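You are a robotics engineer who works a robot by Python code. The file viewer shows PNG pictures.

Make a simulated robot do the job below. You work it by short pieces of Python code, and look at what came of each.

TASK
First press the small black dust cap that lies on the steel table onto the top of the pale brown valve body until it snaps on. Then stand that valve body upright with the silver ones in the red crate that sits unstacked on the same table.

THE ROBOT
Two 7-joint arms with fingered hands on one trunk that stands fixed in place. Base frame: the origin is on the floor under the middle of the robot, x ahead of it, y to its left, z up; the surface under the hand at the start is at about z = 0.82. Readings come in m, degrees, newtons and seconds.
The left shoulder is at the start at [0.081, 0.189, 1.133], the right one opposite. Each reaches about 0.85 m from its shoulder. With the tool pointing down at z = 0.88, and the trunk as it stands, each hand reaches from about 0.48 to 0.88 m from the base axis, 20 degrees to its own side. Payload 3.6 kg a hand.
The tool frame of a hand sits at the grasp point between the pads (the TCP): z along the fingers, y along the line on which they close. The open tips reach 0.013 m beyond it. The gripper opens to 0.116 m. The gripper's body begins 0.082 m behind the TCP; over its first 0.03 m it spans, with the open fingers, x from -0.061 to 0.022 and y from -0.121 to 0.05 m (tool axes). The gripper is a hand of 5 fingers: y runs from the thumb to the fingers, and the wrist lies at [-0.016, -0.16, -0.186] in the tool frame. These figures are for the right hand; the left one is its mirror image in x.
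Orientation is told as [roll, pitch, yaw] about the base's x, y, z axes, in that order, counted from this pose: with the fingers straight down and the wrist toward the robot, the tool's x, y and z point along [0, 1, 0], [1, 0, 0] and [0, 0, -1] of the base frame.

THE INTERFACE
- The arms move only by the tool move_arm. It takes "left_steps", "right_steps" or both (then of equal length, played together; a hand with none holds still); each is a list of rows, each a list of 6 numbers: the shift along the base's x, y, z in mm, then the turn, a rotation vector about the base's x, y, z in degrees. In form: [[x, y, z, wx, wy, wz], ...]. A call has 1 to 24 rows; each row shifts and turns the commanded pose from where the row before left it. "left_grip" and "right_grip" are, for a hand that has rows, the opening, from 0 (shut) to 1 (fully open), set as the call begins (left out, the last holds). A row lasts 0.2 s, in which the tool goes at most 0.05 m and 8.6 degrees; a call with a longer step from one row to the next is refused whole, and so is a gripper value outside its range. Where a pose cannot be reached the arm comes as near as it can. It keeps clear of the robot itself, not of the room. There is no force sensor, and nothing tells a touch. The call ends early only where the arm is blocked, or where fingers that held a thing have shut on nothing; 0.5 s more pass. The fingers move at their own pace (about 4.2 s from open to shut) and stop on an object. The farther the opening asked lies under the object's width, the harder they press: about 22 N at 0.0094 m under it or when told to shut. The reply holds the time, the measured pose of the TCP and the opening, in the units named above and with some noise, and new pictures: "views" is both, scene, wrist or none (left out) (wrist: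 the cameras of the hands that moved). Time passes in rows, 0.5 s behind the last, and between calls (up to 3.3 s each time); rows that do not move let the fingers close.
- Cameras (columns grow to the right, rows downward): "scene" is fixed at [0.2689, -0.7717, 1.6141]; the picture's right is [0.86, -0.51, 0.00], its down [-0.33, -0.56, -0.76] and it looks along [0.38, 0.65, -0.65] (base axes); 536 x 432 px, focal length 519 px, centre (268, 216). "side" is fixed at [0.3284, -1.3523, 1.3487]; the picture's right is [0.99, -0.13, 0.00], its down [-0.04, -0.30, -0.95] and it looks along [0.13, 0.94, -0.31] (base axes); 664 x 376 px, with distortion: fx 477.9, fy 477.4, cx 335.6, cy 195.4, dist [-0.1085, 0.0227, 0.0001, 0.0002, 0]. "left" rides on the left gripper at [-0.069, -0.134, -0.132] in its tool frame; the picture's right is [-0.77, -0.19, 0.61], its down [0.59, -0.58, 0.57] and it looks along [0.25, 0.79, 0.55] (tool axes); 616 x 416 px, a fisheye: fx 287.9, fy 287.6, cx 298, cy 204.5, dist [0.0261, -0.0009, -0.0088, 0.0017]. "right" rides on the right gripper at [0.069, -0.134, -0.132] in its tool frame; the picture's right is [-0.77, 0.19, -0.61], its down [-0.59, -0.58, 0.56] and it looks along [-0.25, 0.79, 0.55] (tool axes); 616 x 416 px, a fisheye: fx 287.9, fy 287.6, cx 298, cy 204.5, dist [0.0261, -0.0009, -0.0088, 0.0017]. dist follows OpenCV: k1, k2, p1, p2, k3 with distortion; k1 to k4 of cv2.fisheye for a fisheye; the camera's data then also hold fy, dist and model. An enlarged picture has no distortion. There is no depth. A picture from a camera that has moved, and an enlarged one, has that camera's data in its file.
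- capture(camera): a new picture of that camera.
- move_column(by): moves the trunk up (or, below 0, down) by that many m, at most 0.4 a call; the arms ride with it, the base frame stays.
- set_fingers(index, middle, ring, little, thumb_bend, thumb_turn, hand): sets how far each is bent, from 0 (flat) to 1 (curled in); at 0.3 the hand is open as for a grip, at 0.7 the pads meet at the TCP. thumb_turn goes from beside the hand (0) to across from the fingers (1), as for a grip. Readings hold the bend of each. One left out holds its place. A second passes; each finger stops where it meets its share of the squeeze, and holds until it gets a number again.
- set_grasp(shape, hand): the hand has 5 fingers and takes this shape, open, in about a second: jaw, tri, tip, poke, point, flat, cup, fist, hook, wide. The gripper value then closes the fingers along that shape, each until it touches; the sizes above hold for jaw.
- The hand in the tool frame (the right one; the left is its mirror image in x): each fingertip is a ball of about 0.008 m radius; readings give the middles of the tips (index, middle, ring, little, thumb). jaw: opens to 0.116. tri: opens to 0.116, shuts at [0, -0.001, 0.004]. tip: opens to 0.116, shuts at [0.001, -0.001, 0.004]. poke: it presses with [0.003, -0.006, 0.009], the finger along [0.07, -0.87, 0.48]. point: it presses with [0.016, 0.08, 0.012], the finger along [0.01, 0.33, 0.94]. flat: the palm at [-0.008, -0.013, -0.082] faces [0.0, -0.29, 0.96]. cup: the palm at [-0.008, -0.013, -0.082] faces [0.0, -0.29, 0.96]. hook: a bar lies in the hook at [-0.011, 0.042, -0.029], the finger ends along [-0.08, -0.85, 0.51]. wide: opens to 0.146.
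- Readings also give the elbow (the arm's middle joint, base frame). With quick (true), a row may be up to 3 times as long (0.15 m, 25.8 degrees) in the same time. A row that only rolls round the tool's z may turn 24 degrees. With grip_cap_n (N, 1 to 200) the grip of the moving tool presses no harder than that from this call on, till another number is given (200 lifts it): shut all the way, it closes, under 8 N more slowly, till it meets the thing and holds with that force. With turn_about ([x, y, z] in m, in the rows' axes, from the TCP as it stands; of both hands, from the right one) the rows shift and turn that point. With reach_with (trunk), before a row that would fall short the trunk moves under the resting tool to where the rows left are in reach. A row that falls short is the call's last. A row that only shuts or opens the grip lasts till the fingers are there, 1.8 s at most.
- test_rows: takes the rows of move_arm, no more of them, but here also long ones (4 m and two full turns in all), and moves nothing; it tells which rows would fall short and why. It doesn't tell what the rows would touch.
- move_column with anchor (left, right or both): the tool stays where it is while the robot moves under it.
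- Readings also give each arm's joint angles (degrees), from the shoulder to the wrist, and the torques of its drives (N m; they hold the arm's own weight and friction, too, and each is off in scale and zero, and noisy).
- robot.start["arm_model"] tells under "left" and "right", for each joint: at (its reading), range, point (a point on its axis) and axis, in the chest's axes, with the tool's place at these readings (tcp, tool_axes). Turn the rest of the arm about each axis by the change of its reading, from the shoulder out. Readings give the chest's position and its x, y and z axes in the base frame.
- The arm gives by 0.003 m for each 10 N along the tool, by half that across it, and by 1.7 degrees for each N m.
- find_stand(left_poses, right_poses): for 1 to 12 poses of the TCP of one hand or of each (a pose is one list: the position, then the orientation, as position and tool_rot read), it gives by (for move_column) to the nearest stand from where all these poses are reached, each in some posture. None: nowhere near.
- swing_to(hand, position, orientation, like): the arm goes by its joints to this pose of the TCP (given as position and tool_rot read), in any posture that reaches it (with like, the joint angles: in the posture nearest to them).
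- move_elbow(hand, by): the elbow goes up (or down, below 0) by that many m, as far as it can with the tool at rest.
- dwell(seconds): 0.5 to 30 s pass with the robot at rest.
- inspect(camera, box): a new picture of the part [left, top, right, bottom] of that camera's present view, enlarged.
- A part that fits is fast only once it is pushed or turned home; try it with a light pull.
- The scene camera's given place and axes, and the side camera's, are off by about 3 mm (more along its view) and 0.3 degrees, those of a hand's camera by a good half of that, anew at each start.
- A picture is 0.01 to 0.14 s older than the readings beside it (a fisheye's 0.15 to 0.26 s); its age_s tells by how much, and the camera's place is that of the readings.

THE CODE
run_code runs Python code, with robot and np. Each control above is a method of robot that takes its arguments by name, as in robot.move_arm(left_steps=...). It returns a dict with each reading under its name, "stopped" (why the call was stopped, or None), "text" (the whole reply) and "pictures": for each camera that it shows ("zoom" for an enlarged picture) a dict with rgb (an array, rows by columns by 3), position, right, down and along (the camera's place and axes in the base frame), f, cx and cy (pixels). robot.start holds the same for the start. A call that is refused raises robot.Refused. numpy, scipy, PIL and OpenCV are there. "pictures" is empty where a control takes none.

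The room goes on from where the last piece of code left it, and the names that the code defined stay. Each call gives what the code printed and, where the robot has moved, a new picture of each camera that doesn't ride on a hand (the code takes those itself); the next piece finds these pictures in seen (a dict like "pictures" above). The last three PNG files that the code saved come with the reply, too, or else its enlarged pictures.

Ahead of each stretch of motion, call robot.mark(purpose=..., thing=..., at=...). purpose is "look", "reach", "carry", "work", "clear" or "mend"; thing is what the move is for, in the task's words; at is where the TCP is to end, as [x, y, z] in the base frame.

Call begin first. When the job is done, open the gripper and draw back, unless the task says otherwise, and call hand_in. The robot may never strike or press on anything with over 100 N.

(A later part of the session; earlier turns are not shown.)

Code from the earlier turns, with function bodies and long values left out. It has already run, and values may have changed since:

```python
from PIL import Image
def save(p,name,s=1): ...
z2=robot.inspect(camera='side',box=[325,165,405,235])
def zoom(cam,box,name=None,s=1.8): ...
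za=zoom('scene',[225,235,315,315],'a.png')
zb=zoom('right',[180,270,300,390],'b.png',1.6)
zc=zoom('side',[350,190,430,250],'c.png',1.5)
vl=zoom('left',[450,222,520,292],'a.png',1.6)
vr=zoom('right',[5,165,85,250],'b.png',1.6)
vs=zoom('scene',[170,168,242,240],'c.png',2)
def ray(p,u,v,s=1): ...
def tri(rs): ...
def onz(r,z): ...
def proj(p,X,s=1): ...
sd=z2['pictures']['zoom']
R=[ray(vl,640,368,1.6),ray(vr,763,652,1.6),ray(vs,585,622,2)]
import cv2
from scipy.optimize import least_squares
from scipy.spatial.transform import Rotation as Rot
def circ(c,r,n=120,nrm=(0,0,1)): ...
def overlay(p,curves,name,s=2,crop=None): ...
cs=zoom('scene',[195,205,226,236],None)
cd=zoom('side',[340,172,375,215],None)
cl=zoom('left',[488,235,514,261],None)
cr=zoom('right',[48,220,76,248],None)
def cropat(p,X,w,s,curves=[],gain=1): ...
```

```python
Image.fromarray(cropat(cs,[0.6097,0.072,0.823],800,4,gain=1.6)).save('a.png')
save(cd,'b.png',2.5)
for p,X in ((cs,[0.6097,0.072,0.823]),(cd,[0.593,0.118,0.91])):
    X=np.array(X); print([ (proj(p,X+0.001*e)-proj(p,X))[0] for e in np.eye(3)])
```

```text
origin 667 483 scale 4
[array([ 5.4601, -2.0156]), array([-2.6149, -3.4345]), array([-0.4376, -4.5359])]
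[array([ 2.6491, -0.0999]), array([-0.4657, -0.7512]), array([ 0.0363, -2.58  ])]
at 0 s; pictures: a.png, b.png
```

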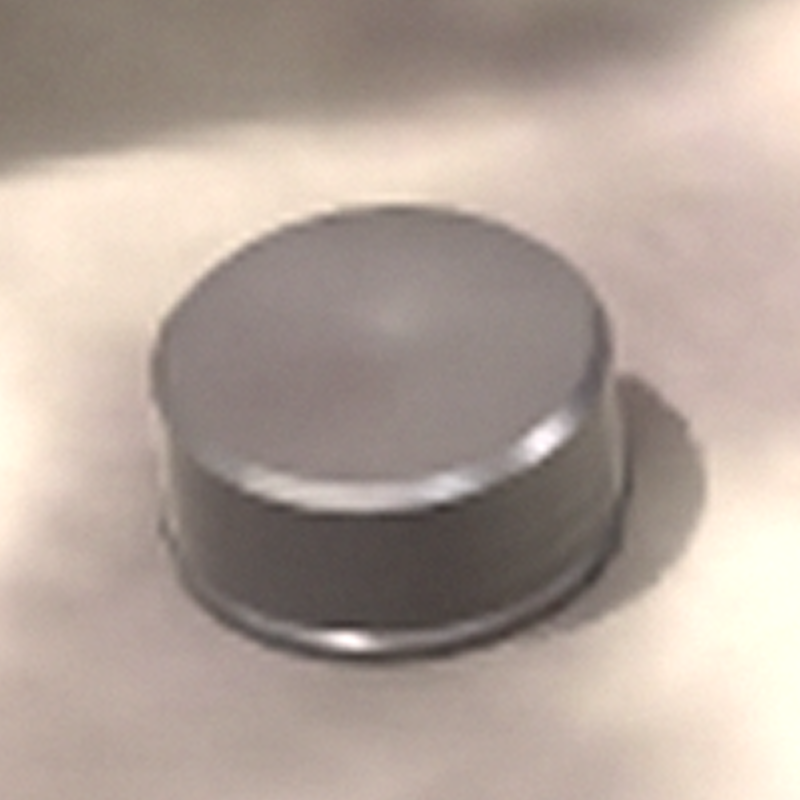

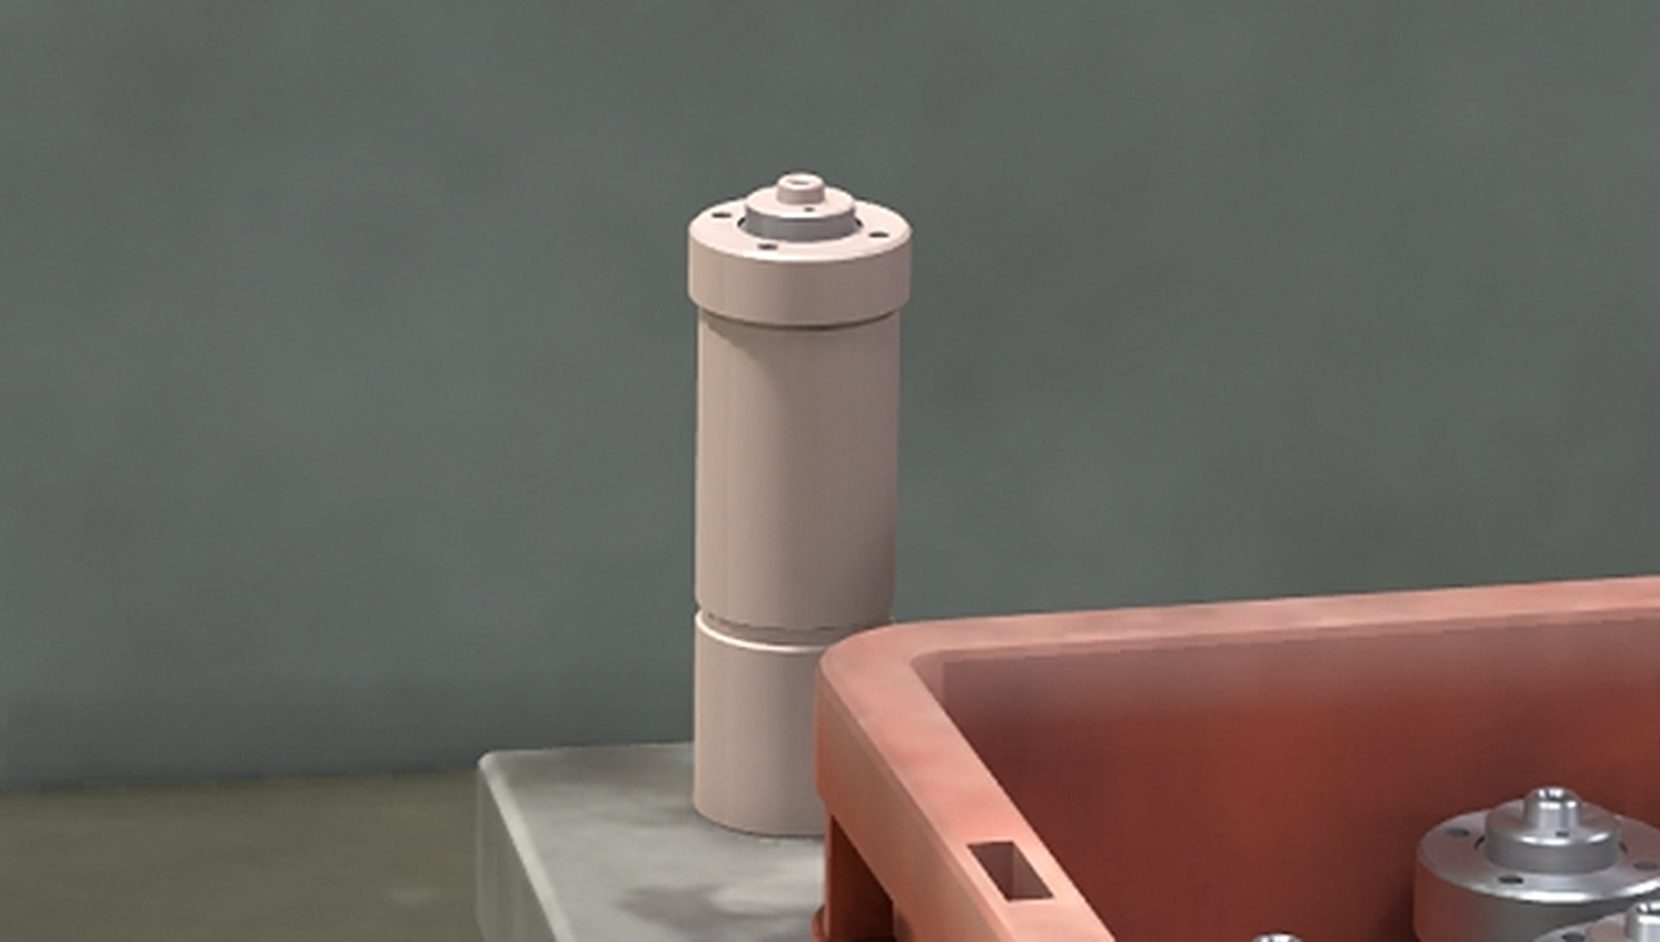

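```python
for a,b,c in (((684,775),(294,451),(250,192)),((692,738),(320,439),(271,191)),((790,783),(379,508),(286,216)),((783,821),(354,521),(265,217))):
    print('slot',tri([ray(zb,*a,1.6),ray(za,*b,1.8),ray(zc,*c,1.5)]))
def inter(a,b,c,d):
    l=np.cross([*a,1],[*b,1]);m=np.cross([*c,1],[*d,1]);x=np.cross(l,m);return x[:2]/x[2]
q=inter((390,298),(457,368),(525,386),(575,365));print(q)
X,res=tri([ray(zb,519,432,1.6),ray(za,*q,1.8)]);print('cross',X,res)
zd=X[2]
for uv in ((390,367),(462,603),(590,468),(566,295),(620,252),(660,5),(648,680),(822,790)):
    print('div',uv,onz(ray(zb,*uv,1.6),zd))
print('div end',onz(ray(za,390,298,1.8),zd))
zr=0.945
X,res=tri([ray(zb,335,542,1.6),ray(za,150,200,1.8),ray(zc,229,113,1.5)]);print('inner corner',X,res); zr=X[2]
for uv in ((535,10),(390,367),(332,515),(350,556),(462,603),(985,848),(475,0),(270,485),(300,615),(985,940)):
    print('rim',uv,onz(ray(zb,*uv,1.6),zr))
```

```text
slot (array([ 0.5507, -0.2317,  0.941 ]), [array([1.6, 0.4, 0.4]), array([-0.3, -0.7, -0.7]), array([-1.3,  0.4,  0.3])])
slot (array([ 0.5562, -0.2314,  0.9409]), [array([1.4, 0.4, 0.4]), array([-0.4, -0.7, -0.7]), array([-1. ,  0.3,  0.4])])
slot (array([ 0.5569, -0.2511,  0.941 ]), [array([1.6, 0.3, 0.4]), array([-0.2, -0.7, -0.6]), array([-1.4,  0.4,  0.2])])
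slot (array([ 0.5514, -0.2514,  0.9411]), [array([1.7, 0.4, 0.4]), array([ 0. , -0.8, -0.6]), array([-1.7,  0.4,  0.2])])
[488.7864 401.2097]
cross [ 0.6096 -0.2017  0.8926] [array([0.6, 0. , 0.3]), array([-0.6, -0. , -0.3])]
div (390, 367) [ 0.6089 -0.1724  0.8926]
div (462, 603) [ 0.5785 -0.2035  0.8926]
div (590, 468) [ 0.6111 -0.2186  0.8926]
div (566, 295) [ 0.6399 -0.2005  0.8926]
div (620, 252) [ 0.6548 -0.2085  0.8926]
div (660, 5) [ 0.7166 -0.1957  0.8926]
div (648, 680) [ 0.582  -0.2443  0.8926]
div (822, 790) [ 0.5795 -0.2873  0.8926]
div end [ 0.6061 -0.1684  0.8926]
inner corner [ 0.5574 -0.1631  0.9407] [array([0.9, 0.2, 0.3]), array([ 0.1, -0.4, -0.3]), array([-1. ,  0.2,  0. ])]
rim (535, 10) [ 0.6596 -0.1553  0.9407]
rim (390, 367) [ 0.5854 -0.1592  0.9407]
rim (332, 515) [ 0.5615 -0.1607  0.9407]
rim (350, 556) [ 0.5577 -0.1661  0.9407]
rim (462, 603) [ 0.5593 -0.1859  0.9407]
rim (985, 848) [ 0.5643 -0.2926  0.9407]
rim (475, 0) [ 0.654  -0.1437  0.9407]
rim (270, 485) [ 0.5611 -0.1499  0.9407]
rim (300, 615) [ 0.5475 -0.1627  0.9407]
rim (985, 940) [ 0.5517 -0.2952  0.9407]
at 0 s; pictures: none, as the robot has not moved
```

```python
from scipy.interpolate import CubicSpline, PchipInterpolator
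R0=np.array([[0,1,0],[1,0,0],[0,0,-1.]]).T
def Rt(rpy): return Rot.from_euler('xyz',rpy,degrees=True).as_matrix()@R0
cmd={'p':np.array(robot.start['right_position']),'r':np.array([0.,0,0])}
def plan(way,n,start=None):
    st=start or cmd
    W=np.array([np.r_[st['p'],st['r']]]+[np.r_[p,r] for p,r in way],float)
    d=np.linalg.norm(np.diff(W[:,:3],axis=0),axis=1)+0.002*np.linalg.norm(np.diff(W[:,3:],axis=0),axis=1)+1e-9
    s=np.r_[0,np.cumsum(d)]/d.sum()
    f=PchipInterpolator(s,W,axis=0)
    t=np.linspace(0,1,n+1); u=0.5-0.5*np.cos(np.pi*t)
    Q=f(u); rows=[]
    for a,b in zip(Q[:-1],Q[1:]):
        w=(Rot.from_euler('xyz',b[3:],degrees=True)*Rot.from_euler('xyz',a[3:],degrees=True).inv()).as_rotvec(degrees=True)
        rows.append([float(x) for x in np.r_[(b[:3]-a[:3])*1000,w]])
    return rows
def show(r):
    for k in ('stopped','time','right_position','right_tool_rot','right_finger_gap','right_bend','right_fingertips','right_joint angles','right_joint torques','right_elbow','chest position'): print(k,r.get(k))
def go(way,n,grip=None,**kw):
    global last
    rows=plan(way,n)
    if grip is not None: kw['right_grip']=grip
    r=robot.move_arm(right_steps=rows,**kw)
    cmd['p']=np.array(way[-1][0],float);cmd['r']=np.array(way[-1][1],float)
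    last=r; show(r); return r
way=[([0.600,0.020,0.985],[0,0,15]),([0.609,0.071,0.865],[0,0,20])]
rows=plan(way,15); print(np.array(rows).round(1))
print(robot.test_rows(right_steps=rows)['text'])
def longrows(poses):
    st=dict(cmd);rows=[]
    for p,r in poses:
        rows+=plan([(p,r)],1,st); st={'p':np.array(p),'r':np.array(r)}
    return rows
print(robot.test_rows(right_steps=longrows(way+[([0.609,0.071,0.832],[0,0,20]),([0.609,0.071,0.94],[0,0,20]),([0.593,0.118,0.92],[0,0,20]),([0.593,0.118,1.07],[0,0,10]),([0.59,-0.183,1.07],[0,0,-40]),([0.59,-0.183,0.92],[0,0,-40])]))['text'])
print(robot.find_stand(right_poses=[[0.59,-0.183,1.07,0,0,-40],[0.59,-0.183,0.92,0,0,-40]])['text'])
print(robot.find_stand(left_poses=[[0.593,0.118,0.92,0,0,-20],[0.59,-0.183,1.07,0,0,-40],[0.59,-0.183,0.92,0,0,-40]])['text'])
```

```text
[[  0.5   3.9  -1.    0.    0.    0.3]
 [  1.4  11.3  -3.1   0.    0.    1. ]
 [  2.2  17.7  -5.8   0.    0.    1.5]
 [  2.8  22.6  -9.2   0.    0.    2. ]
 [  3.3  25.6 -13.2   0.    0.    2.2]
 [  3.5  26.5 -17.1   0.    0.    2.3]
 [  3.5  25.4 -20.5   0.    0.    2.3]
 [  3.3  22.6 -22.7   0.    0.    2.1]
 [  2.9  18.7 -23.7   0.    0.    1.8]
 [  2.5  15.4 -26.4   0.    0.    1.5]
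 [  2.1  12.  -26.9   0.    0.    1.2]
 [  1.6   8.6 -24.2   0.    0.    0.9]
 [  1.1   5.5 -18.9   0.    0.    0.6]
 [  0.6   3.  -11.9   0.    0.    0.3]
 [  0.2   0.9  -4.1   0.    0.    0.1]]
every row is in reach
right fingertips at the last pose, as now bent (base frame): [[0.669, 0.101, 0.86], [0.676, 0.083, 0.86], [0.682, 0.066, 0.865], [0.688, 0.051, 0.885], [0.547, 0.047, 0.861]]
every row is in reach
right fingertips at the last pose, as now bent (base frame): [[0.648, -0.219, 0.915], [0.636, -0.234, 0.915], [0.624, -0.248, 0.92], [0.614, -0.26, 0.94], [0.54, -0.141, 0.916]]
by: 0.0
by: 0.1
at 0 s; pictures: scene, side
```

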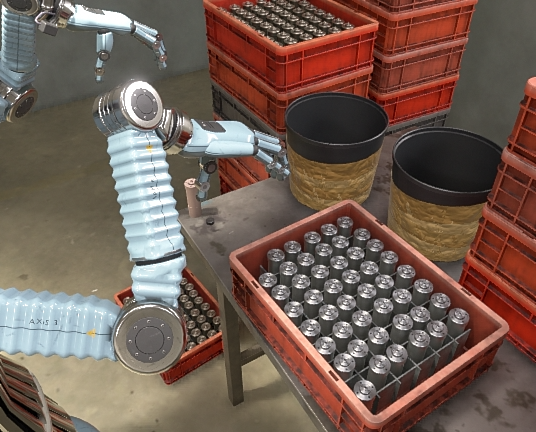

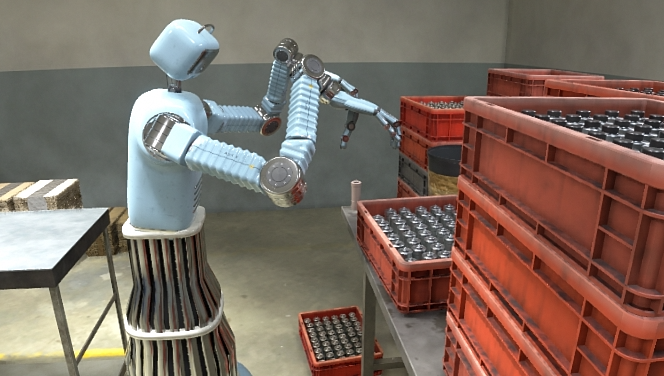

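```python
robot.mark(purpose='reach',thing='small black dust cap',at=[0.609,0.071,0.833])
r=robot.set_grasp(shape='tri',hand='right'); show(r)
r=go([([0.600,0.020,0.985],[0,0,15]),([0.609,0.071,0.855],[0,0,20])],15,grip=0.30)
def fproj(p,X):
    X=np.array(X)-p['position']; x,y,z=X@p['right'],X@p['down'],X@p['along']
    if p.get('model')=='fisheye':
        rr=np.hypot(x,y);th=np.arctan2(rr,z);k=p['dist'];td=th*(1+k[0]*th**2+k[1]*th**4+k[2]*th**6+k[3]*th**8)
        return p['cx']+p['f']*td*x/rr,p['cy']+p['fy']*td*y/rr
    x/=z;y/=z
    if 'dist' in p:
        k=p['dist'];r2=x*x+y*y;g=1+k[0]*r2+k[1]*r2*r2;x*=g;y*=g
    return p['cx']+p['f']*x,p['cy']+p['f']*y
def look(cam,X,half,name=None,s=1.6):
    p=robot.capture(camera=cam)['pictures'][cam]
    u,v=fproj(p,X);H,W=p['rgb'].shape[:2]
    box=[int(max(0,u-half)),int(max(0,v-half)),int(min(W,u+half)),int(min(H,v+half))]
    return zoom(cam,box,name,s)
p1r=look('right',[0.61,0.072,0.84],65,'a.png')
p1l=look('left',[0.61,0.072,0.84],35,'b.png')
p1s=look('scene',[0.61,0.072,0.87],45,'c.png',2)
```

```text
stopped None
time 0.9
right_position [0.5776, -0.1488, 1.0937]
right_tool_rot [-0.1, 0.0, 0.0]
right_finger_gap 0.1067
right_bend [0.3, 0.3, 0.92, 0.92, 0.36, 0.98]
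right_fingertips [[0.0094, 0.0663, 0.0047], [-0.01, 0.0654, 0.0047], [-0.0265, -0.0254, -0.0461], [-0.0378, -0.0282, -0.0521], [-0.0003, -0.0672, 0.0042]]
right_joint angles [67.6, 41.2, -10.8, 116.0, 38.9, -115.1, 41.1]
right_joint torques [16.57, 4.84, 5.97, 0.73, -0.58, 0.98, -0.03]
right_elbow [0.3519, -0.3311, 1.0526]
chest position [0.0434, -0.0007, 1.1281]
stopped None
time 5.0
right_position [0.6086, 0.0706, 0.8558]
right_tool_rot [-0.1, 0.1, 20.3]
right_finger_gap 0.0358
right_bend [0.58, 0.58, 0.95, 0.96, 0.58, 1.0]
right_fingertips [[0.0104, 0.0253, 0.0039], [-0.0099, 0.0248, 0.0039], [-0.0254, -0.0263, -0.0509], [-0.0366, -0.0295, -0.0596], [0.0006, -0.0263, 0.0035]]
right_joint angles [60.6, 25.4, -47.9, 98.0, 22.8, -74.7, 48.0]
right_joint torques [16.64, 2.35, 7.95, 3.6, -0.66, 0.8, 0.01]
right_elbow [0.3422, -0.2536, 0.9698]
chest position [0.0434, -0.0006, 1.1283]
at 5 s; pictures: scene, side, a.png, b.png, c.png
```

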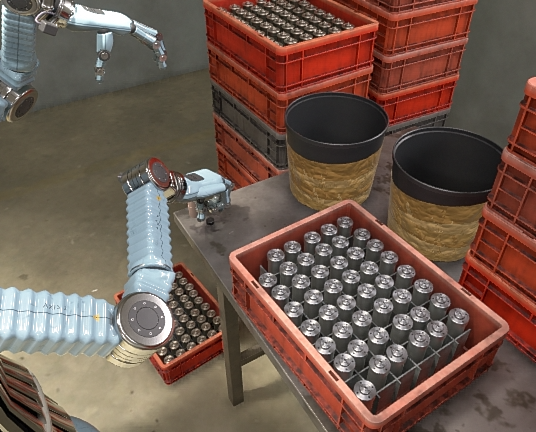

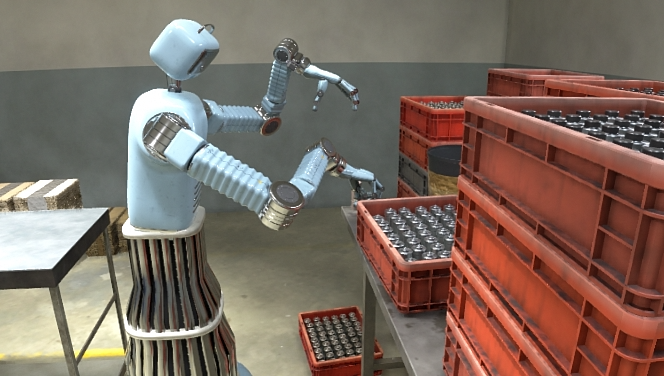

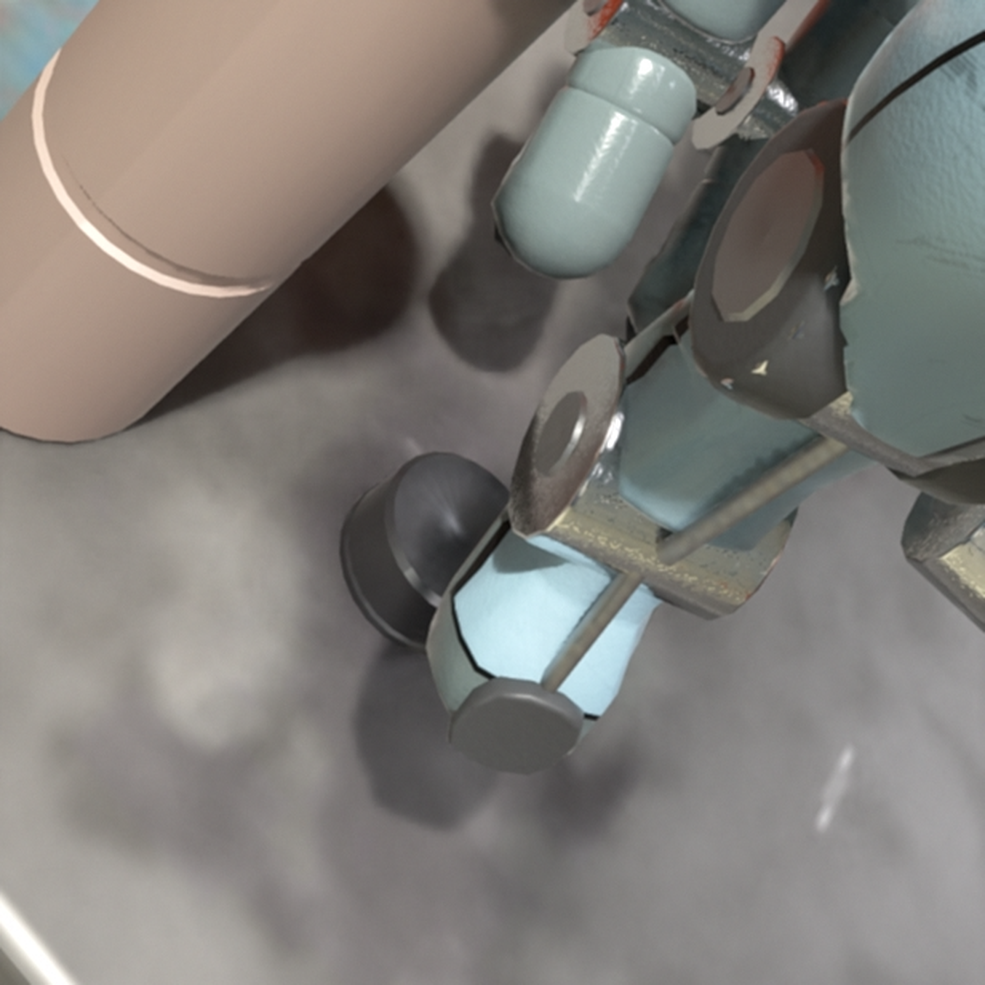

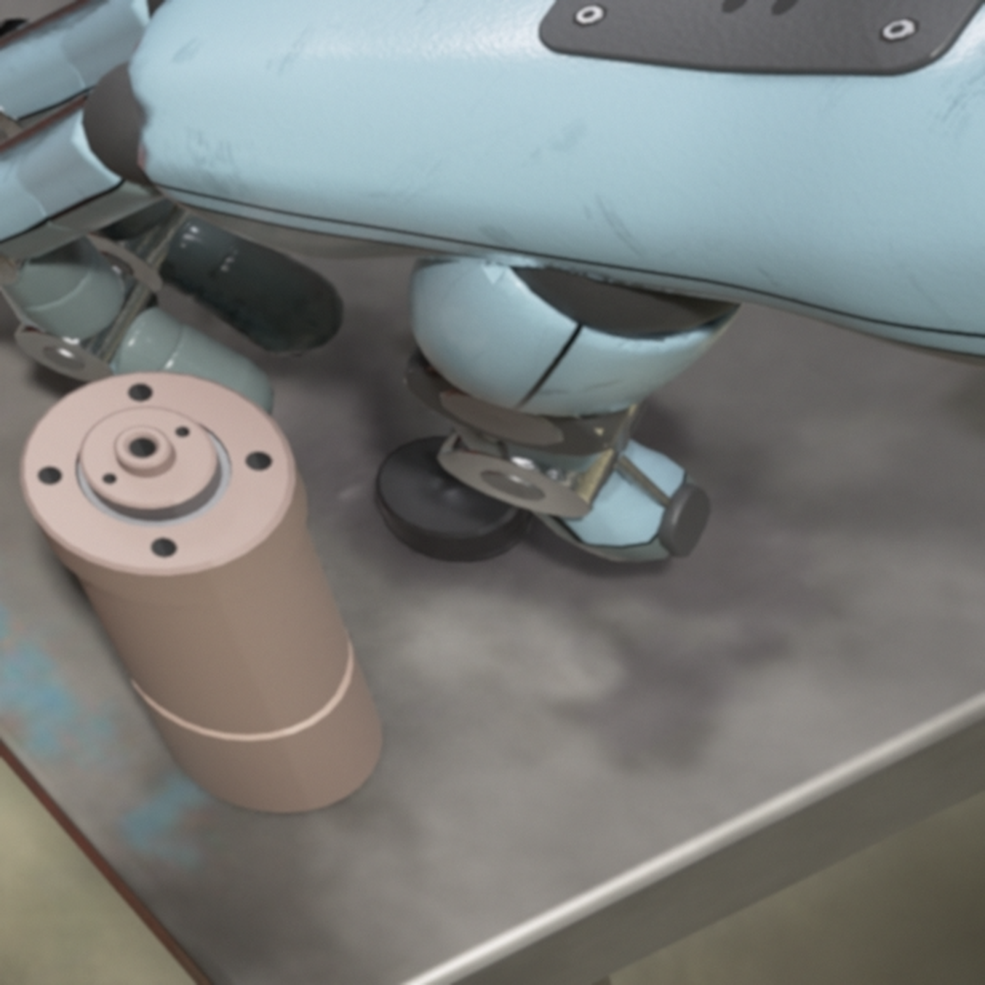

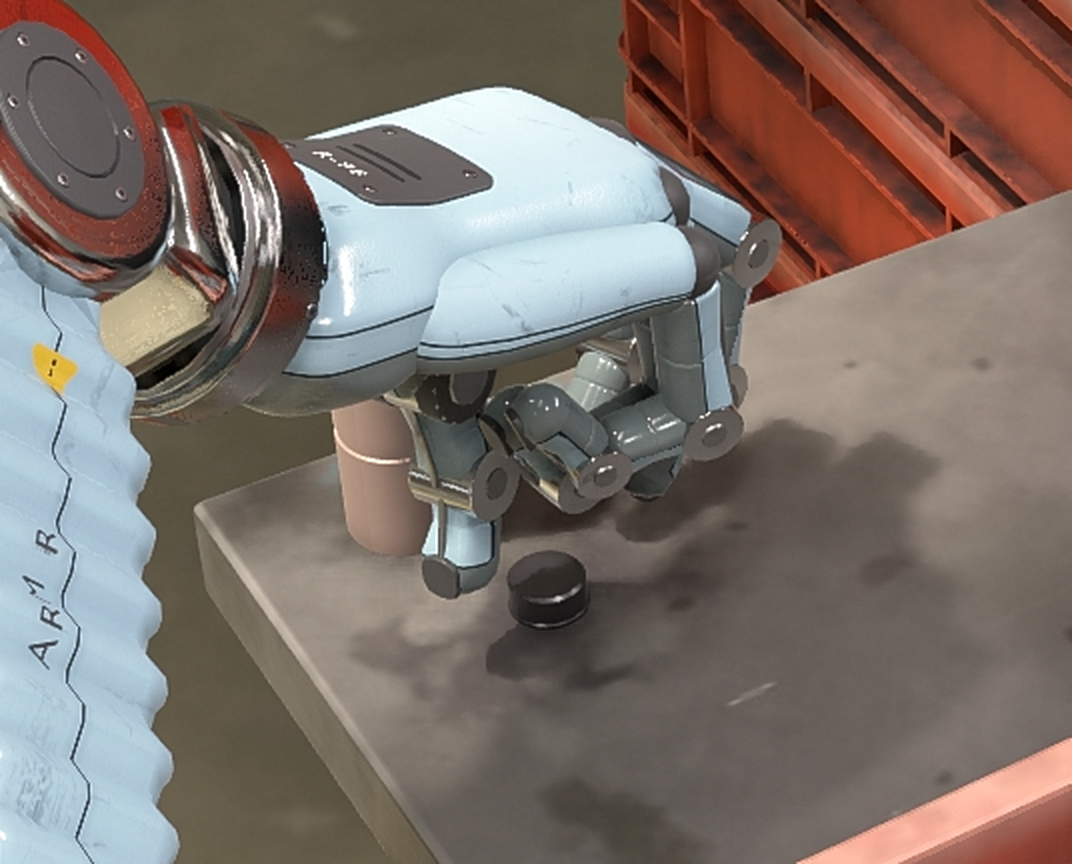

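```python
def tips(r):
    return np.array(r['right_position'])+np.array(r['right_fingertips'])@Rt(r['right_tool_rot']).T
def ball(p,c,r=0.008):
    n=c-p['position'];d=np.linalg.norm(n);n/=d
    return circ(c-n*r*r/d,r*np.sqrt(1-(r/d)**2),60,n)
r1=last;T=tips(r1);print(T)
capc=np.array([0.6097,0.072,0.8186])
def capcurves(c,n=(0,0,1)):
    n=np.array(n,float);return [circ(c+n*0.0083,0.00955,60,n),circ(c,0.0099,60,n)]
for p,nm,s in ((p1r,'a.png',1.6),(p1l,'b.png',1.6),(p1s,'c.png',2)):
    overlay(p,[ball(p,T[0]),ball(p,T[1]),ball(p,T[4])]+capcurves(capc)+[circ([0.5930,0.1178,0.8186],0.015)],nm,s)
def totool(r,X): return Rt(r['right_tool_rot']).T@(X-np.array(r['right_position']))
X,res=tri([ray(p1l,515,485,1.6),ray(p1r,562,433,1.6)]);print('IP',totool(r1,X),res)
X,res=tri([ray(p1l,690,520,1.6),ray(p1r,516,730,1.6),ray(p1s,440,578,2)]);print('nail',totool(r1,X),res)
X,res=tri([ray(p1l,500,415,1.6),ray(p1r,767,235,1.6)]);print('MP',totool(r1,X),res)
X,res=tri([ray(p1l,65,352,1.6),ray(p1r,590,5,1.6)]);print('index DIP',totool(r1,X),res)
```

```text
[[0.6287 0.0891 0.8518]
 [0.6353 0.0699 0.8519]
 [0.5928 0.0378 0.9068]
 [0.5937 0.0262 0.9155]
 [0.5837 0.062  0.8523]]
IP [ 0.0098 -0.0177 -0.0123] [array([-0.1,  0.3, -0.1]), array([ 0.1, -0.3,  0.1])]
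nail [-0.002  -0.0333  0.0046] [array([1.4, 0.5, 0.4]), array([-0.1, -0.6,  0.1]), array([-1.4,  0.1, -0.5])]
MP [ 0.0151 -0.0226 -0.047 ] [array([-0.1,  0.4, -0.1]), array([ 0.1, -0.4,  0.1])]
index DIP [ 0.0167  0.0477 -0.0044] [array([ 0.2, -0.7,  0.3]), array([-0.2,  0.7, -0.3])]
at 5 s; pictures: a.png, b.png, c.png
```

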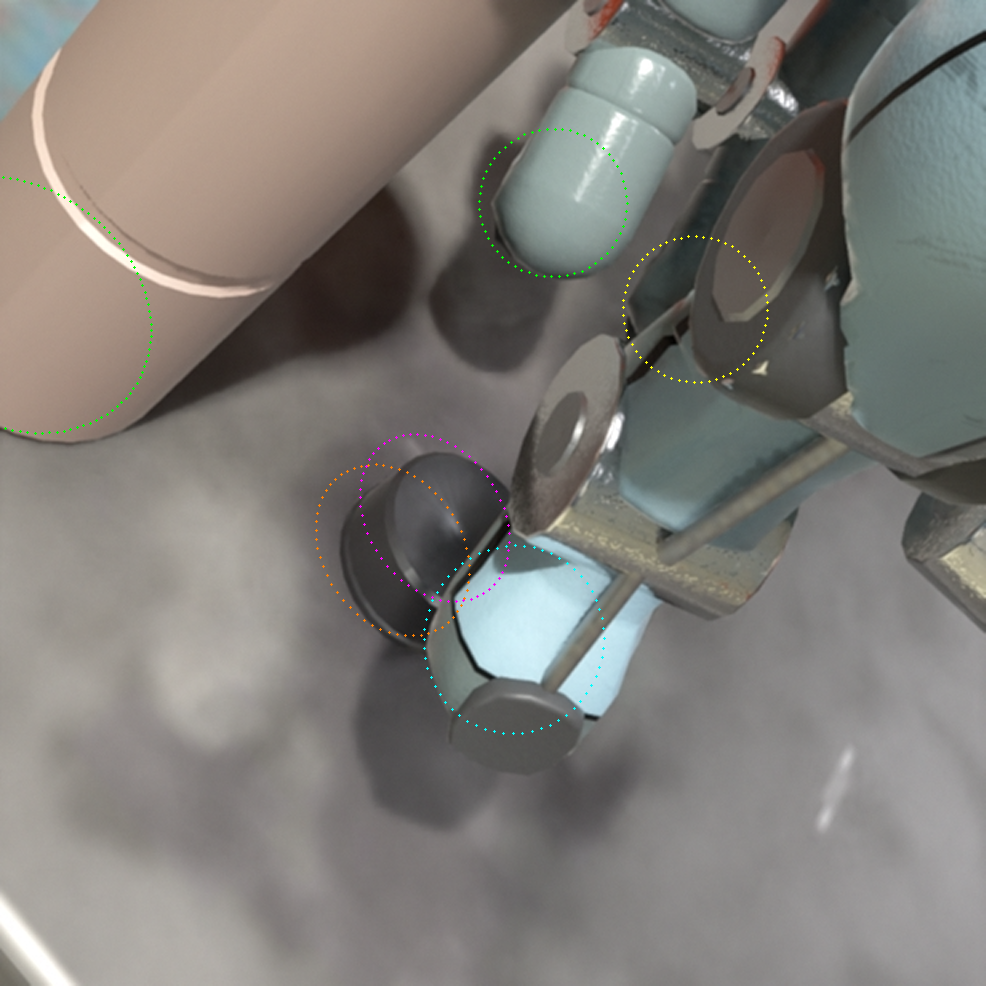

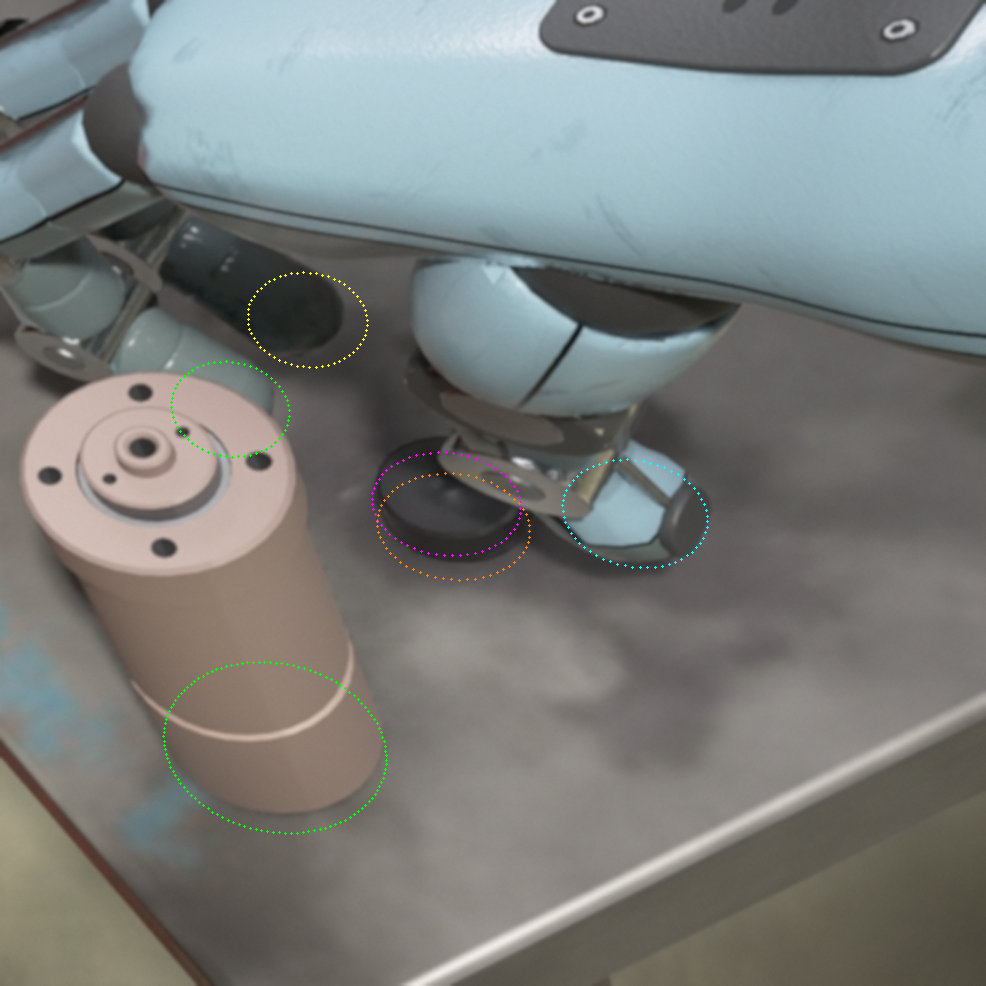

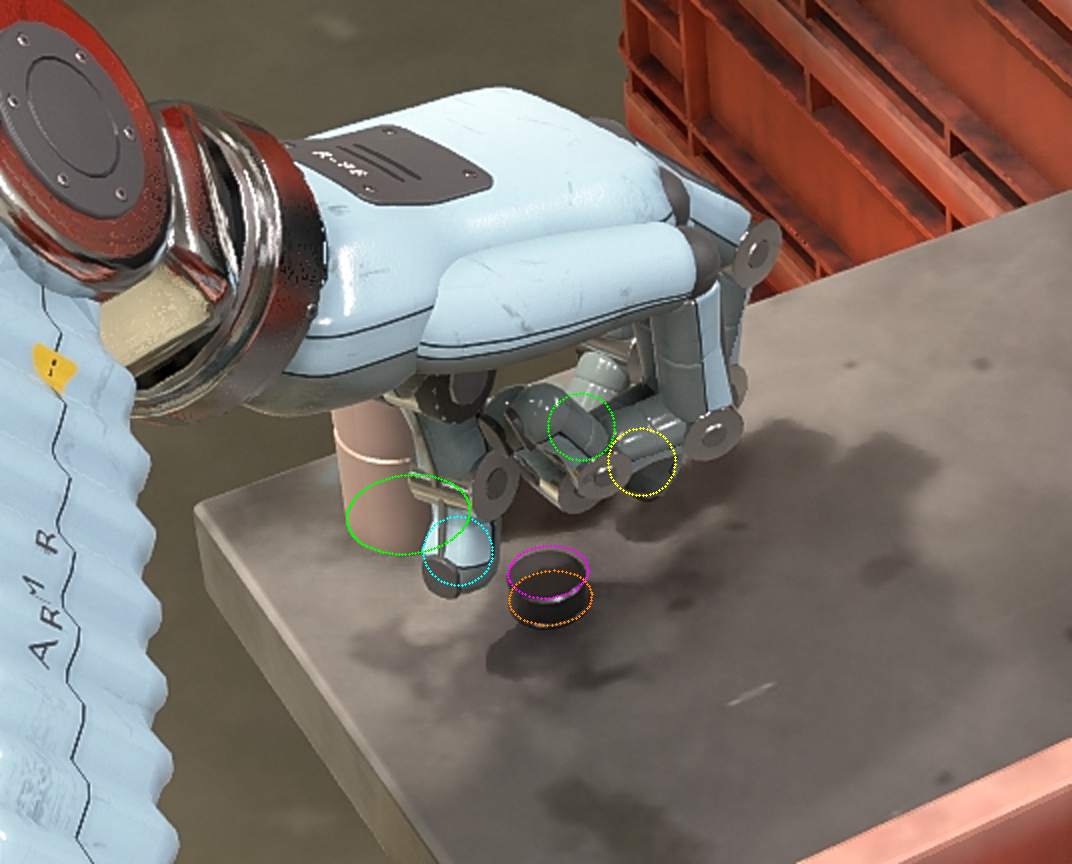

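```python
p1v=look('right',[0.593,0.118,0.91],50,'a.png')
p1t=look('right',[0.62,0.03,0.82],110,'b.png')
p1d=look('side',[0.61,0.072,0.90],32,'c.png',2)
for p in (vl,cl,p1l,p1r,p1v,p1t): print(p['position'],p['along'],p['right'],p['f'],p['cx'],p['cy'])
print(ray(vl,314,327,1.6),ray(p1l,143,447,1.6))
```

```text
[0.4074 0.1849 1.2688] [ 0.7949  0.2468 -0.5542] [-0.1874 -0.769  -0.6113] 1497.1 -867.0 -34.6
[0.4074 0.1849 1.2688] [ 0.7949  0.2468 -0.5542] [-0.1874 -0.769  -0.6113] 2297.9 -1642.8 -113.6
[0.4092 0.184  1.2704] [ 0.7957  0.2456 -0.5537] [-0.1875 -0.7694 -0.6106] 1409.8 -914.1 54.9
[0.4596 0.0887 0.9889] [ 0.8302  0.0407 -0.556 ] [ 0.442  -0.6559  0.6119] 1246.6 400.0 15.4
[0.4596 0.0887 0.9889] [ 0.8302  0.0407 -0.556 ] [ 0.442  -0.6559  0.6119] 1691.8 408.0 571.2
[0.4596 0.0887 0.9889] [ 0.8302  0.0407 -0.556 ] [ 0.442  -0.6559  0.6119] 627.0 285.8 16.6
(array([0.4074, 0.1849, 1.2688]), array([ 0.4606, -0.1659, -0.872 ])) (array([0.4092, 0.184 , 1.2704]), array([ 0.461 , -0.1682, -0.8713]))
at 5 s; pictures: a.png, b.png, c.png
```

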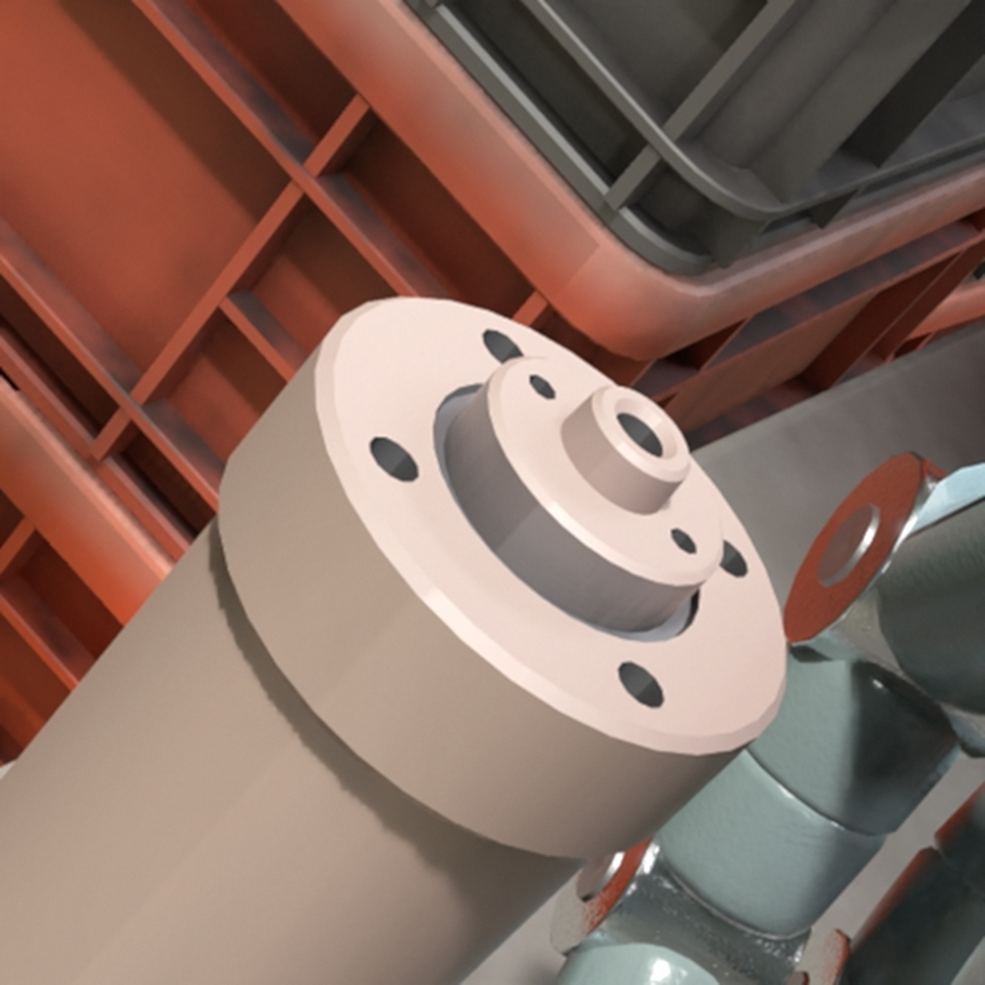

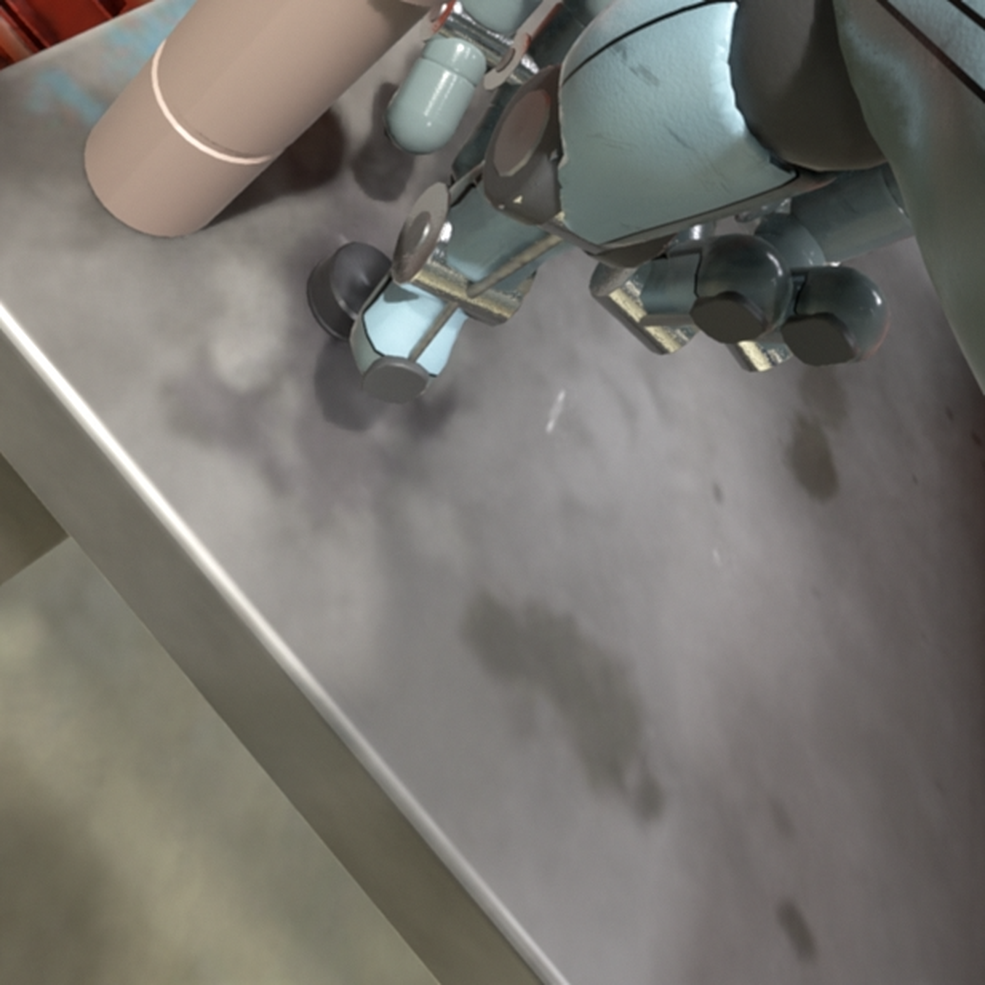

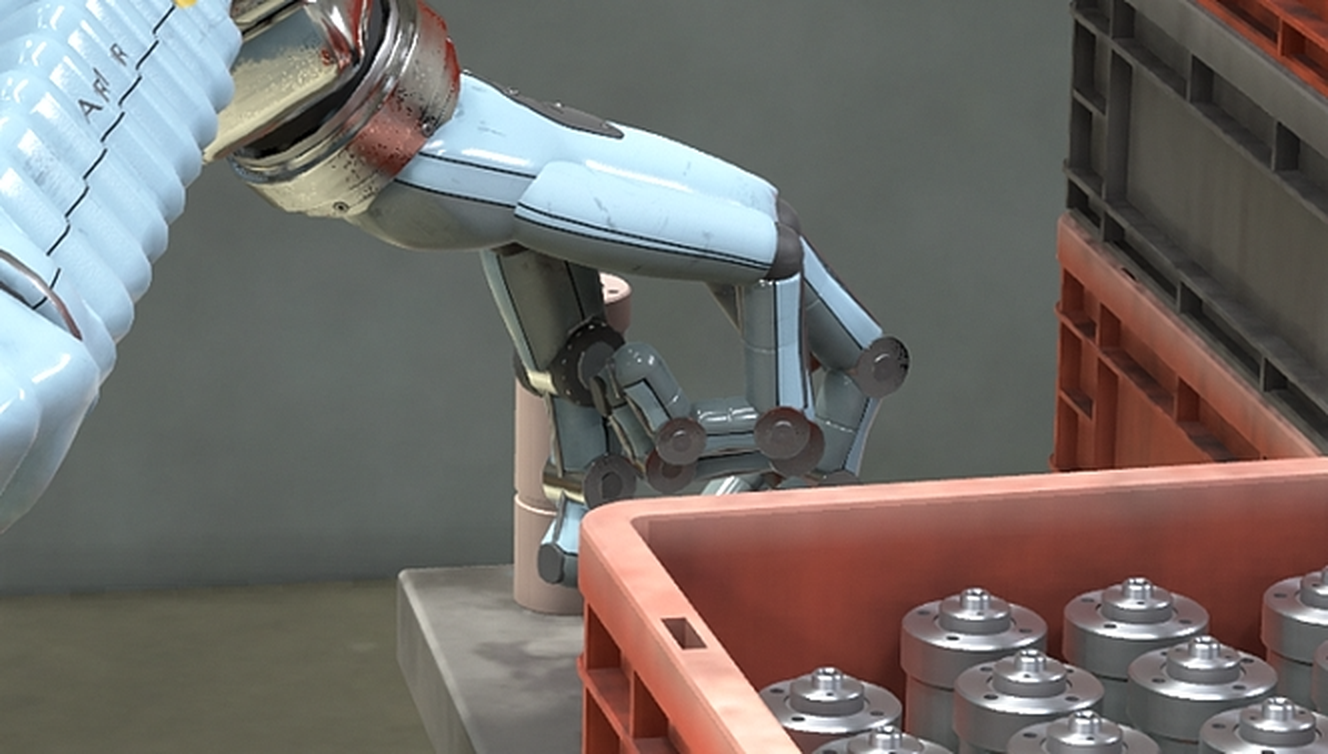

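```python
for r,pl,pr in ((robot.start,vl,vr),(r1,p1l,p1r)):
    for h,p in (('left',pl),('right',pr)):
        Rr=Rt(r[h+'_tool_rot'])
        print(h,r[h+'_position'],r[h+'_tool_rot'],r[h+'_joint angles'],Rr.T@(p['position']-np.array(r[h+'_position'])),Rr.T@p['along'],Rr.T@p['right'])
c=robot.capture(camera='left');print(c['text']);print(c.keys())
print(c['pictures']['left']['position'])
```

```text
left [0.5439, 0.2534, 1.1387] [-0.1, -0.1, 0.0] [63.1, 56.2, 3.3, 116.6, 54.6, -114.9, 34.8] [-0.0687 -0.1363 -0.1302] [0.2478 0.7939 0.5552] [-0.7679 -0.1885  0.6123]
right [0.5776, -0.1489, 1.0937] [-0.1, 0.0, 0.0] [67.6, 41.2, -10.7, 116.0, 38.9, -115.1, 41.1] [ 0.0679 -0.1324 -0.1334] [-0.2455  0.7957  0.5536] [-0.7699  0.187  -0.6103]
left [0.544, 0.2539, 1.1388] [-0.1, 0.0, 0.0] [63.1, 56.2, 3.3, 116.6, 54.6, -114.9, 34.8] [-0.0701 -0.1348 -0.1315] [0.2466 0.7957 0.5533] [-0.7683 -0.1875  0.6119]
right [0.6086, 0.0706, 0.8558] [-0.1, 0.1, 20.3] [60.6, 25.4, -47.9, 98.0, 22.8, -74.7, 48.0] [ 0.0684 -0.1337 -0.133 ] [-0.2489  0.7937  0.5551] [-0.7696  0.1859 -0.6109]
taken
dict_keys(['stopped', 'text', 'taken', 'pictures'])
[0.4092 0.184  1.2704]
at 5 s; pictures: none, as the robot has not moved
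```

```python
def Rc(p):
    M=np.stack([p['right'],p['down'],p['along']],1);U,_,V=np.linalg.svd(M);return U@V
def nrm(p,u,v,s):
    d=np.array([(u/s-p['cx'])/p['f'],(v/s-p['cy'])/p['f'],1]);return d/np.linalg.norm(d)
Mm=Rt(r1['right_tool_rot']).T@Rc(p1r)+Rt(robot.start['right_tool_rot']).T@Rc(vr);U,_,V=np.linalg.svd(Mm);Mm=U@V
base={'L':(np.array([0.4095,0.1845,1.2705]),Rc(p1l),.002,.2),'S':(vs['position'],Rc(vs),.003,.3),'D':(cd['position'],Rc(cd),.003,.3),'M':(np.array([0.069,-0.134,-0.132]),Mm,.0017,.2)}
def addtool(k,r): base[k]=(np.array(r['right_position']),Rt(r['right_tool_rot']),.0003,.08)
addtool('T0',robot.start);addtool('T1',r1)
obs=[]  # cam, dir, kind, sigma(m)
def O(cam,p,s,items,sig=.0002):
    for k,(u,v) in items: obs.append((cam,nrm(p,u,v,s),k,sig))
O('L',vl,1.6,[('tip',(314,327)),('h0',(311,268)),('h3',(436,342)),('h2',(335,434)),('h1',(214,357))])
O('T0',vr,1.6,[('tip',(398,293)),('h0',(518,311)),('h3',(423,377)),('h2',(275,324)),('h1',(382,259))])
O('S',vs,2,[('tip',(360,149)),('h2',(297,177)),('h3',(355,218))])
O('D',cd,2.5,[('tip',(800,182)),('h2',(721,215)),('h3',(767,246)),('h0',(878,235))])
O('T1',p1v,1.6,[('tip',(640,435)),('h2',(394,459)),('h3',(641,685))],.0001)
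O('L',vl,1.6,[('t:s1',(603,218)),('t:s2',(382,185)),('t:sc',(829,94))],.0004)
O('T0',vr,1.6,[('t:s1',(950,632)),('t:s2',(966,523))],.0004)
O('S',vs,2,[('t:s1',(751,658)),('t:s2',(823,561)),('t:sc',(842,772))],.0004)
O('T1',p1r,1.6,[('t:sc',(835,790))],.0004)
O('L',cl,1,[('ctop',(302,292))],.0003);O('T0',cr,1,[('ctop',(942-616,290))],.0003);O('S',cs,4,[('ctop',(667+383,483+342))],.0003)
O('T1',p1r,1.6,[('cbot',q) for q in ((340,548),(346,520),(350,592),(375,628),(410,646))])
O('T1',p1r,1.6,[('cedge',q) for q in ((440,452),(475,463),(505,488),(395,510),(415,568))])
O('S',cs,4,[('cbot',(667+u,483+v)) for u,v in ((360,662),(200,597),(560,603))])
O('T1',p1t,1.6,[('vbot',q) for q in ((84,160),(100,202),(130,227),(170,237))])
O('S',vs,2,[('vbot',q) for q in ((400,598),(350,584),(470,578))],.0003)
O('D',cd,2.5,[('vbot',q) for q in ((785,835),(720,826))],.0003)
for i,(a,b,c) in enumerate((((684,775),(294,451),(250,192)),((790,783),(379,508),(286,216)),((542,199),(539,166),(500,172)),((714,293),(662,295),(544,221)),((600,39),(701,89),(630,163)),((828,604),(587,528),(430,282)))):
    O('T0',zb,1.6,[('w:%d'%i,a)]);O('S',za,1.8,[('w:%d'%i,b)]);O('D',zc,1.5,[('w:%d'%i,c)],.0003)
O('L',p1l,1.6,[('w:nail',(692,520)),('w:ip',(515,485))],.0004);O('T1',p1r,1.6,[('w:nail',(516,735)),('w:ip',(560,433))],.0003);O('S',p1s,2,[('w:nail',(439,579))],.0003);O('D',p1d,2,[('w:nail',(550,563))],.0004)
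O('T1',p1r,1.6,[('f:T1:0',(562,210))],.0007);O('L',p1l,1.6,[('f:T1:1',(288,310))],.0007)
FT={'T1':np.array(r1['right_fingertips'])}
def solve():
    keys=list(base);pts=sorted({k for _,_,k,_ in obs if k[:2] in('w:','t:','g:')})
    def unpack(x):
        P={}
        for i,k in enumerate(keys):
            p,R,sp,sr=base[k];d=x[6*i:6*i+6]
            P[k]=(p+d[:3]*sp,Rot.from_rotvec(np.radians(d[3:]*sr)).as_matrix()@R)
        C={k:(P[k] if k[0]!='T' else (P[k][0]+P[k][1]@P['M'][0],P[k][1]@P['M'][1])) for k in keys}
        n=6*len(keys);g=x[n:n+10];W={k:x[n+10+3*i:n+13+3*i] for i,k in enumerate(pts)}
        return P,C,g,W
    def res(x):
        P,C,g,W=unpack(x);vx,vy,zt,hf,ht,rh,ph,cx,cy,hc=g;out=list(x[:6*len(keys)])
        for k in pts:
            if k[0]=='t': out.append((W[k][2]-zt)/.00005)
        for cam,d,k,sig in obs:
            o,R=C[cam];dw=R@d
            if k in('cbot','cedge','vbot'):
                c,r={'cbot':([cx,cy,zt],.0099),'cedge':([cx,cy,zt+hc],.0089),'vbot':([vx,vy,zt+.0003],.0149)}[k]
                X=onz((o,dw),c[2]);out.append((np.linalg.norm(X-c)-r)/sig*abs(dw[2]));continue
            if k=='tip':X=[vx,vy,zt+ht]
            elif k=='ctop':X=[cx,cy,zt+hc]
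            elif k[0]=='h':a=ph+int(k[1])*np.pi/2;X=[vx+rh*np.cos(a),vy+rh*np.sin(a),zt+hf]
            elif k[0]=='f':_,t,i=k.split(':');X=P[t][0]+P[t][1]@FT[t][int(i)]
            else:X=W[k]
            out+=list(np.cross(dw,np.array(X)-o)/sig)
        return np.array(out)
    x0=np.r_[np.zeros(6*len(keys)),[.593,.118,.819,.091,.0985,.0125,-.55,.61,.072,.009],np.tile([.6,0,.85],len(pts))]
    s=least_squares(res,x0,x_scale='jac',loss='soft_l1',f_scale=2)
    cov=np.linalg.inv(s.jac.T@s.jac);n=6*len(keys)
    print('rms',np.sqrt(np.mean(s.fun**2)),'max',np.abs(s.fun).max());print(dict(zip(keys,s.x[:n].reshape(-1,6).round(2).tolist())))
    print('vx,vy,zt,hf,ht,rh,ph,cx,cy,hc',s.x[n:n+10]);print(np.sqrt(np.diag(cov))[n:n+10])
    return unpack(s.x)
P,C,g,W=solve();print(W)
print('cap in tool',P['T1'][1].T@(np.array([g[7],g[8],g[2]])-P['T1'][0]))
```

```text
rms 0.4129194937325192 max 1.5192736910512596
{'L': [-0.86, -1.0, -1.29, 0.02, 0.05, 0.23], 'S': [0.75, 0.33, 0.09, 0.46, 0.9, -0.46], 'D': [0.47, -0.77, 0.73, -0.11, 0.43, -0.03], 'M': [0.1, 0.05, -0.09, -0.71, -0.76, -0.24], 'T0': [-0.91, -0.1, -0.19, -0.31, 0.12, 0.19], 'T1': [0.92, 0.27, 0.28, 0.15, -0.36, -0.12]}
vx,vy,zt,hf,ht,rh,ph,cx,cy,hc [ 0.5919  0.1161  0.8221  0.0916  0.0981  0.0126 -0.5621  0.6081  0.0701  0.0087]
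[0.0009 0.0006 0.0011 0.0002 0.0003 0.0001 0.0051 0.0009 0.0006 0.0002]
{'t:s1': array([0.6349, 0.0536, 0.8221]), 't:s2': array([0.6595, 0.0721, 0.8221]), 't:sc': array([0.6346, 0.0164, 0.8221]), 'w:0': array([ 0.5505, -0.2309,  0.9412]), 'w:1': array([ 0.5568, -0.2504,  0.9412]), 'w:2': array([ 0.6341, -0.177 ,  0.9241]), 'w:3': array([ 0.6363, -0.2183,  0.924 ]), 'w:4': array([ 0.6727, -0.175 ,  0.9241]), 'w:5': array([ 0.5939, -0.2604,  0.924 ]), 'w:ip': array([0.5839, 0.0749, 0.8727]), 'w:nail': array([0.5765, 0.0576, 0.8531])}
cap in tool [-0.0002 -0.0009  0.0338]
at 5 s; pictures: none, as the robot has not moved
```

```python
robot.mark(purpose='reach',thing='small black dust cap',at=[0.6077,0.0702,0.833])
r2=go([([0.6077,0.0702,0.833],[0,0,20])],5,grip=0.23)
p2r=look('right',[0.608,0.07,0.83],45,'a.png')
p2l=look('left',[0.608,0.07,0.84],30,'b.png')
p2s=look('scene',[0.608,0.07,0.83],20,'c.png',2)
```

```text
stopped None
time 6.5
right_position [0.6093, 0.0697, 0.8352]
right_tool_rot [-0.1, 0.1, 20.2]
right_finger_gap 0.0259
right_bend [0.61, 0.61, 0.95, 0.96, 0.6, 1.0]
right_fingertips [[0.0091, 0.0214, 0.005], [-0.0094, 0.021, 0.0039], [-0.0246, -0.027, -0.0514], [-0.0366, -0.0295, -0.0596], [-0.0008, -0.0216, 0.0037]]
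right_joint angles [58.6, 24.9, -49.0, 96.8, 20.8, -72.3, 48.2]
right_joint torques [16.82, 1.46, 7.61, 3.4, -0.8, 0.92, 0.01]
right_elbow [0.334, -0.254, 0.959]
chest position [0.0434, -0.0006, 1.1283]
at 6 s; pictures: scene, side, a.png, b.png, c.png
```

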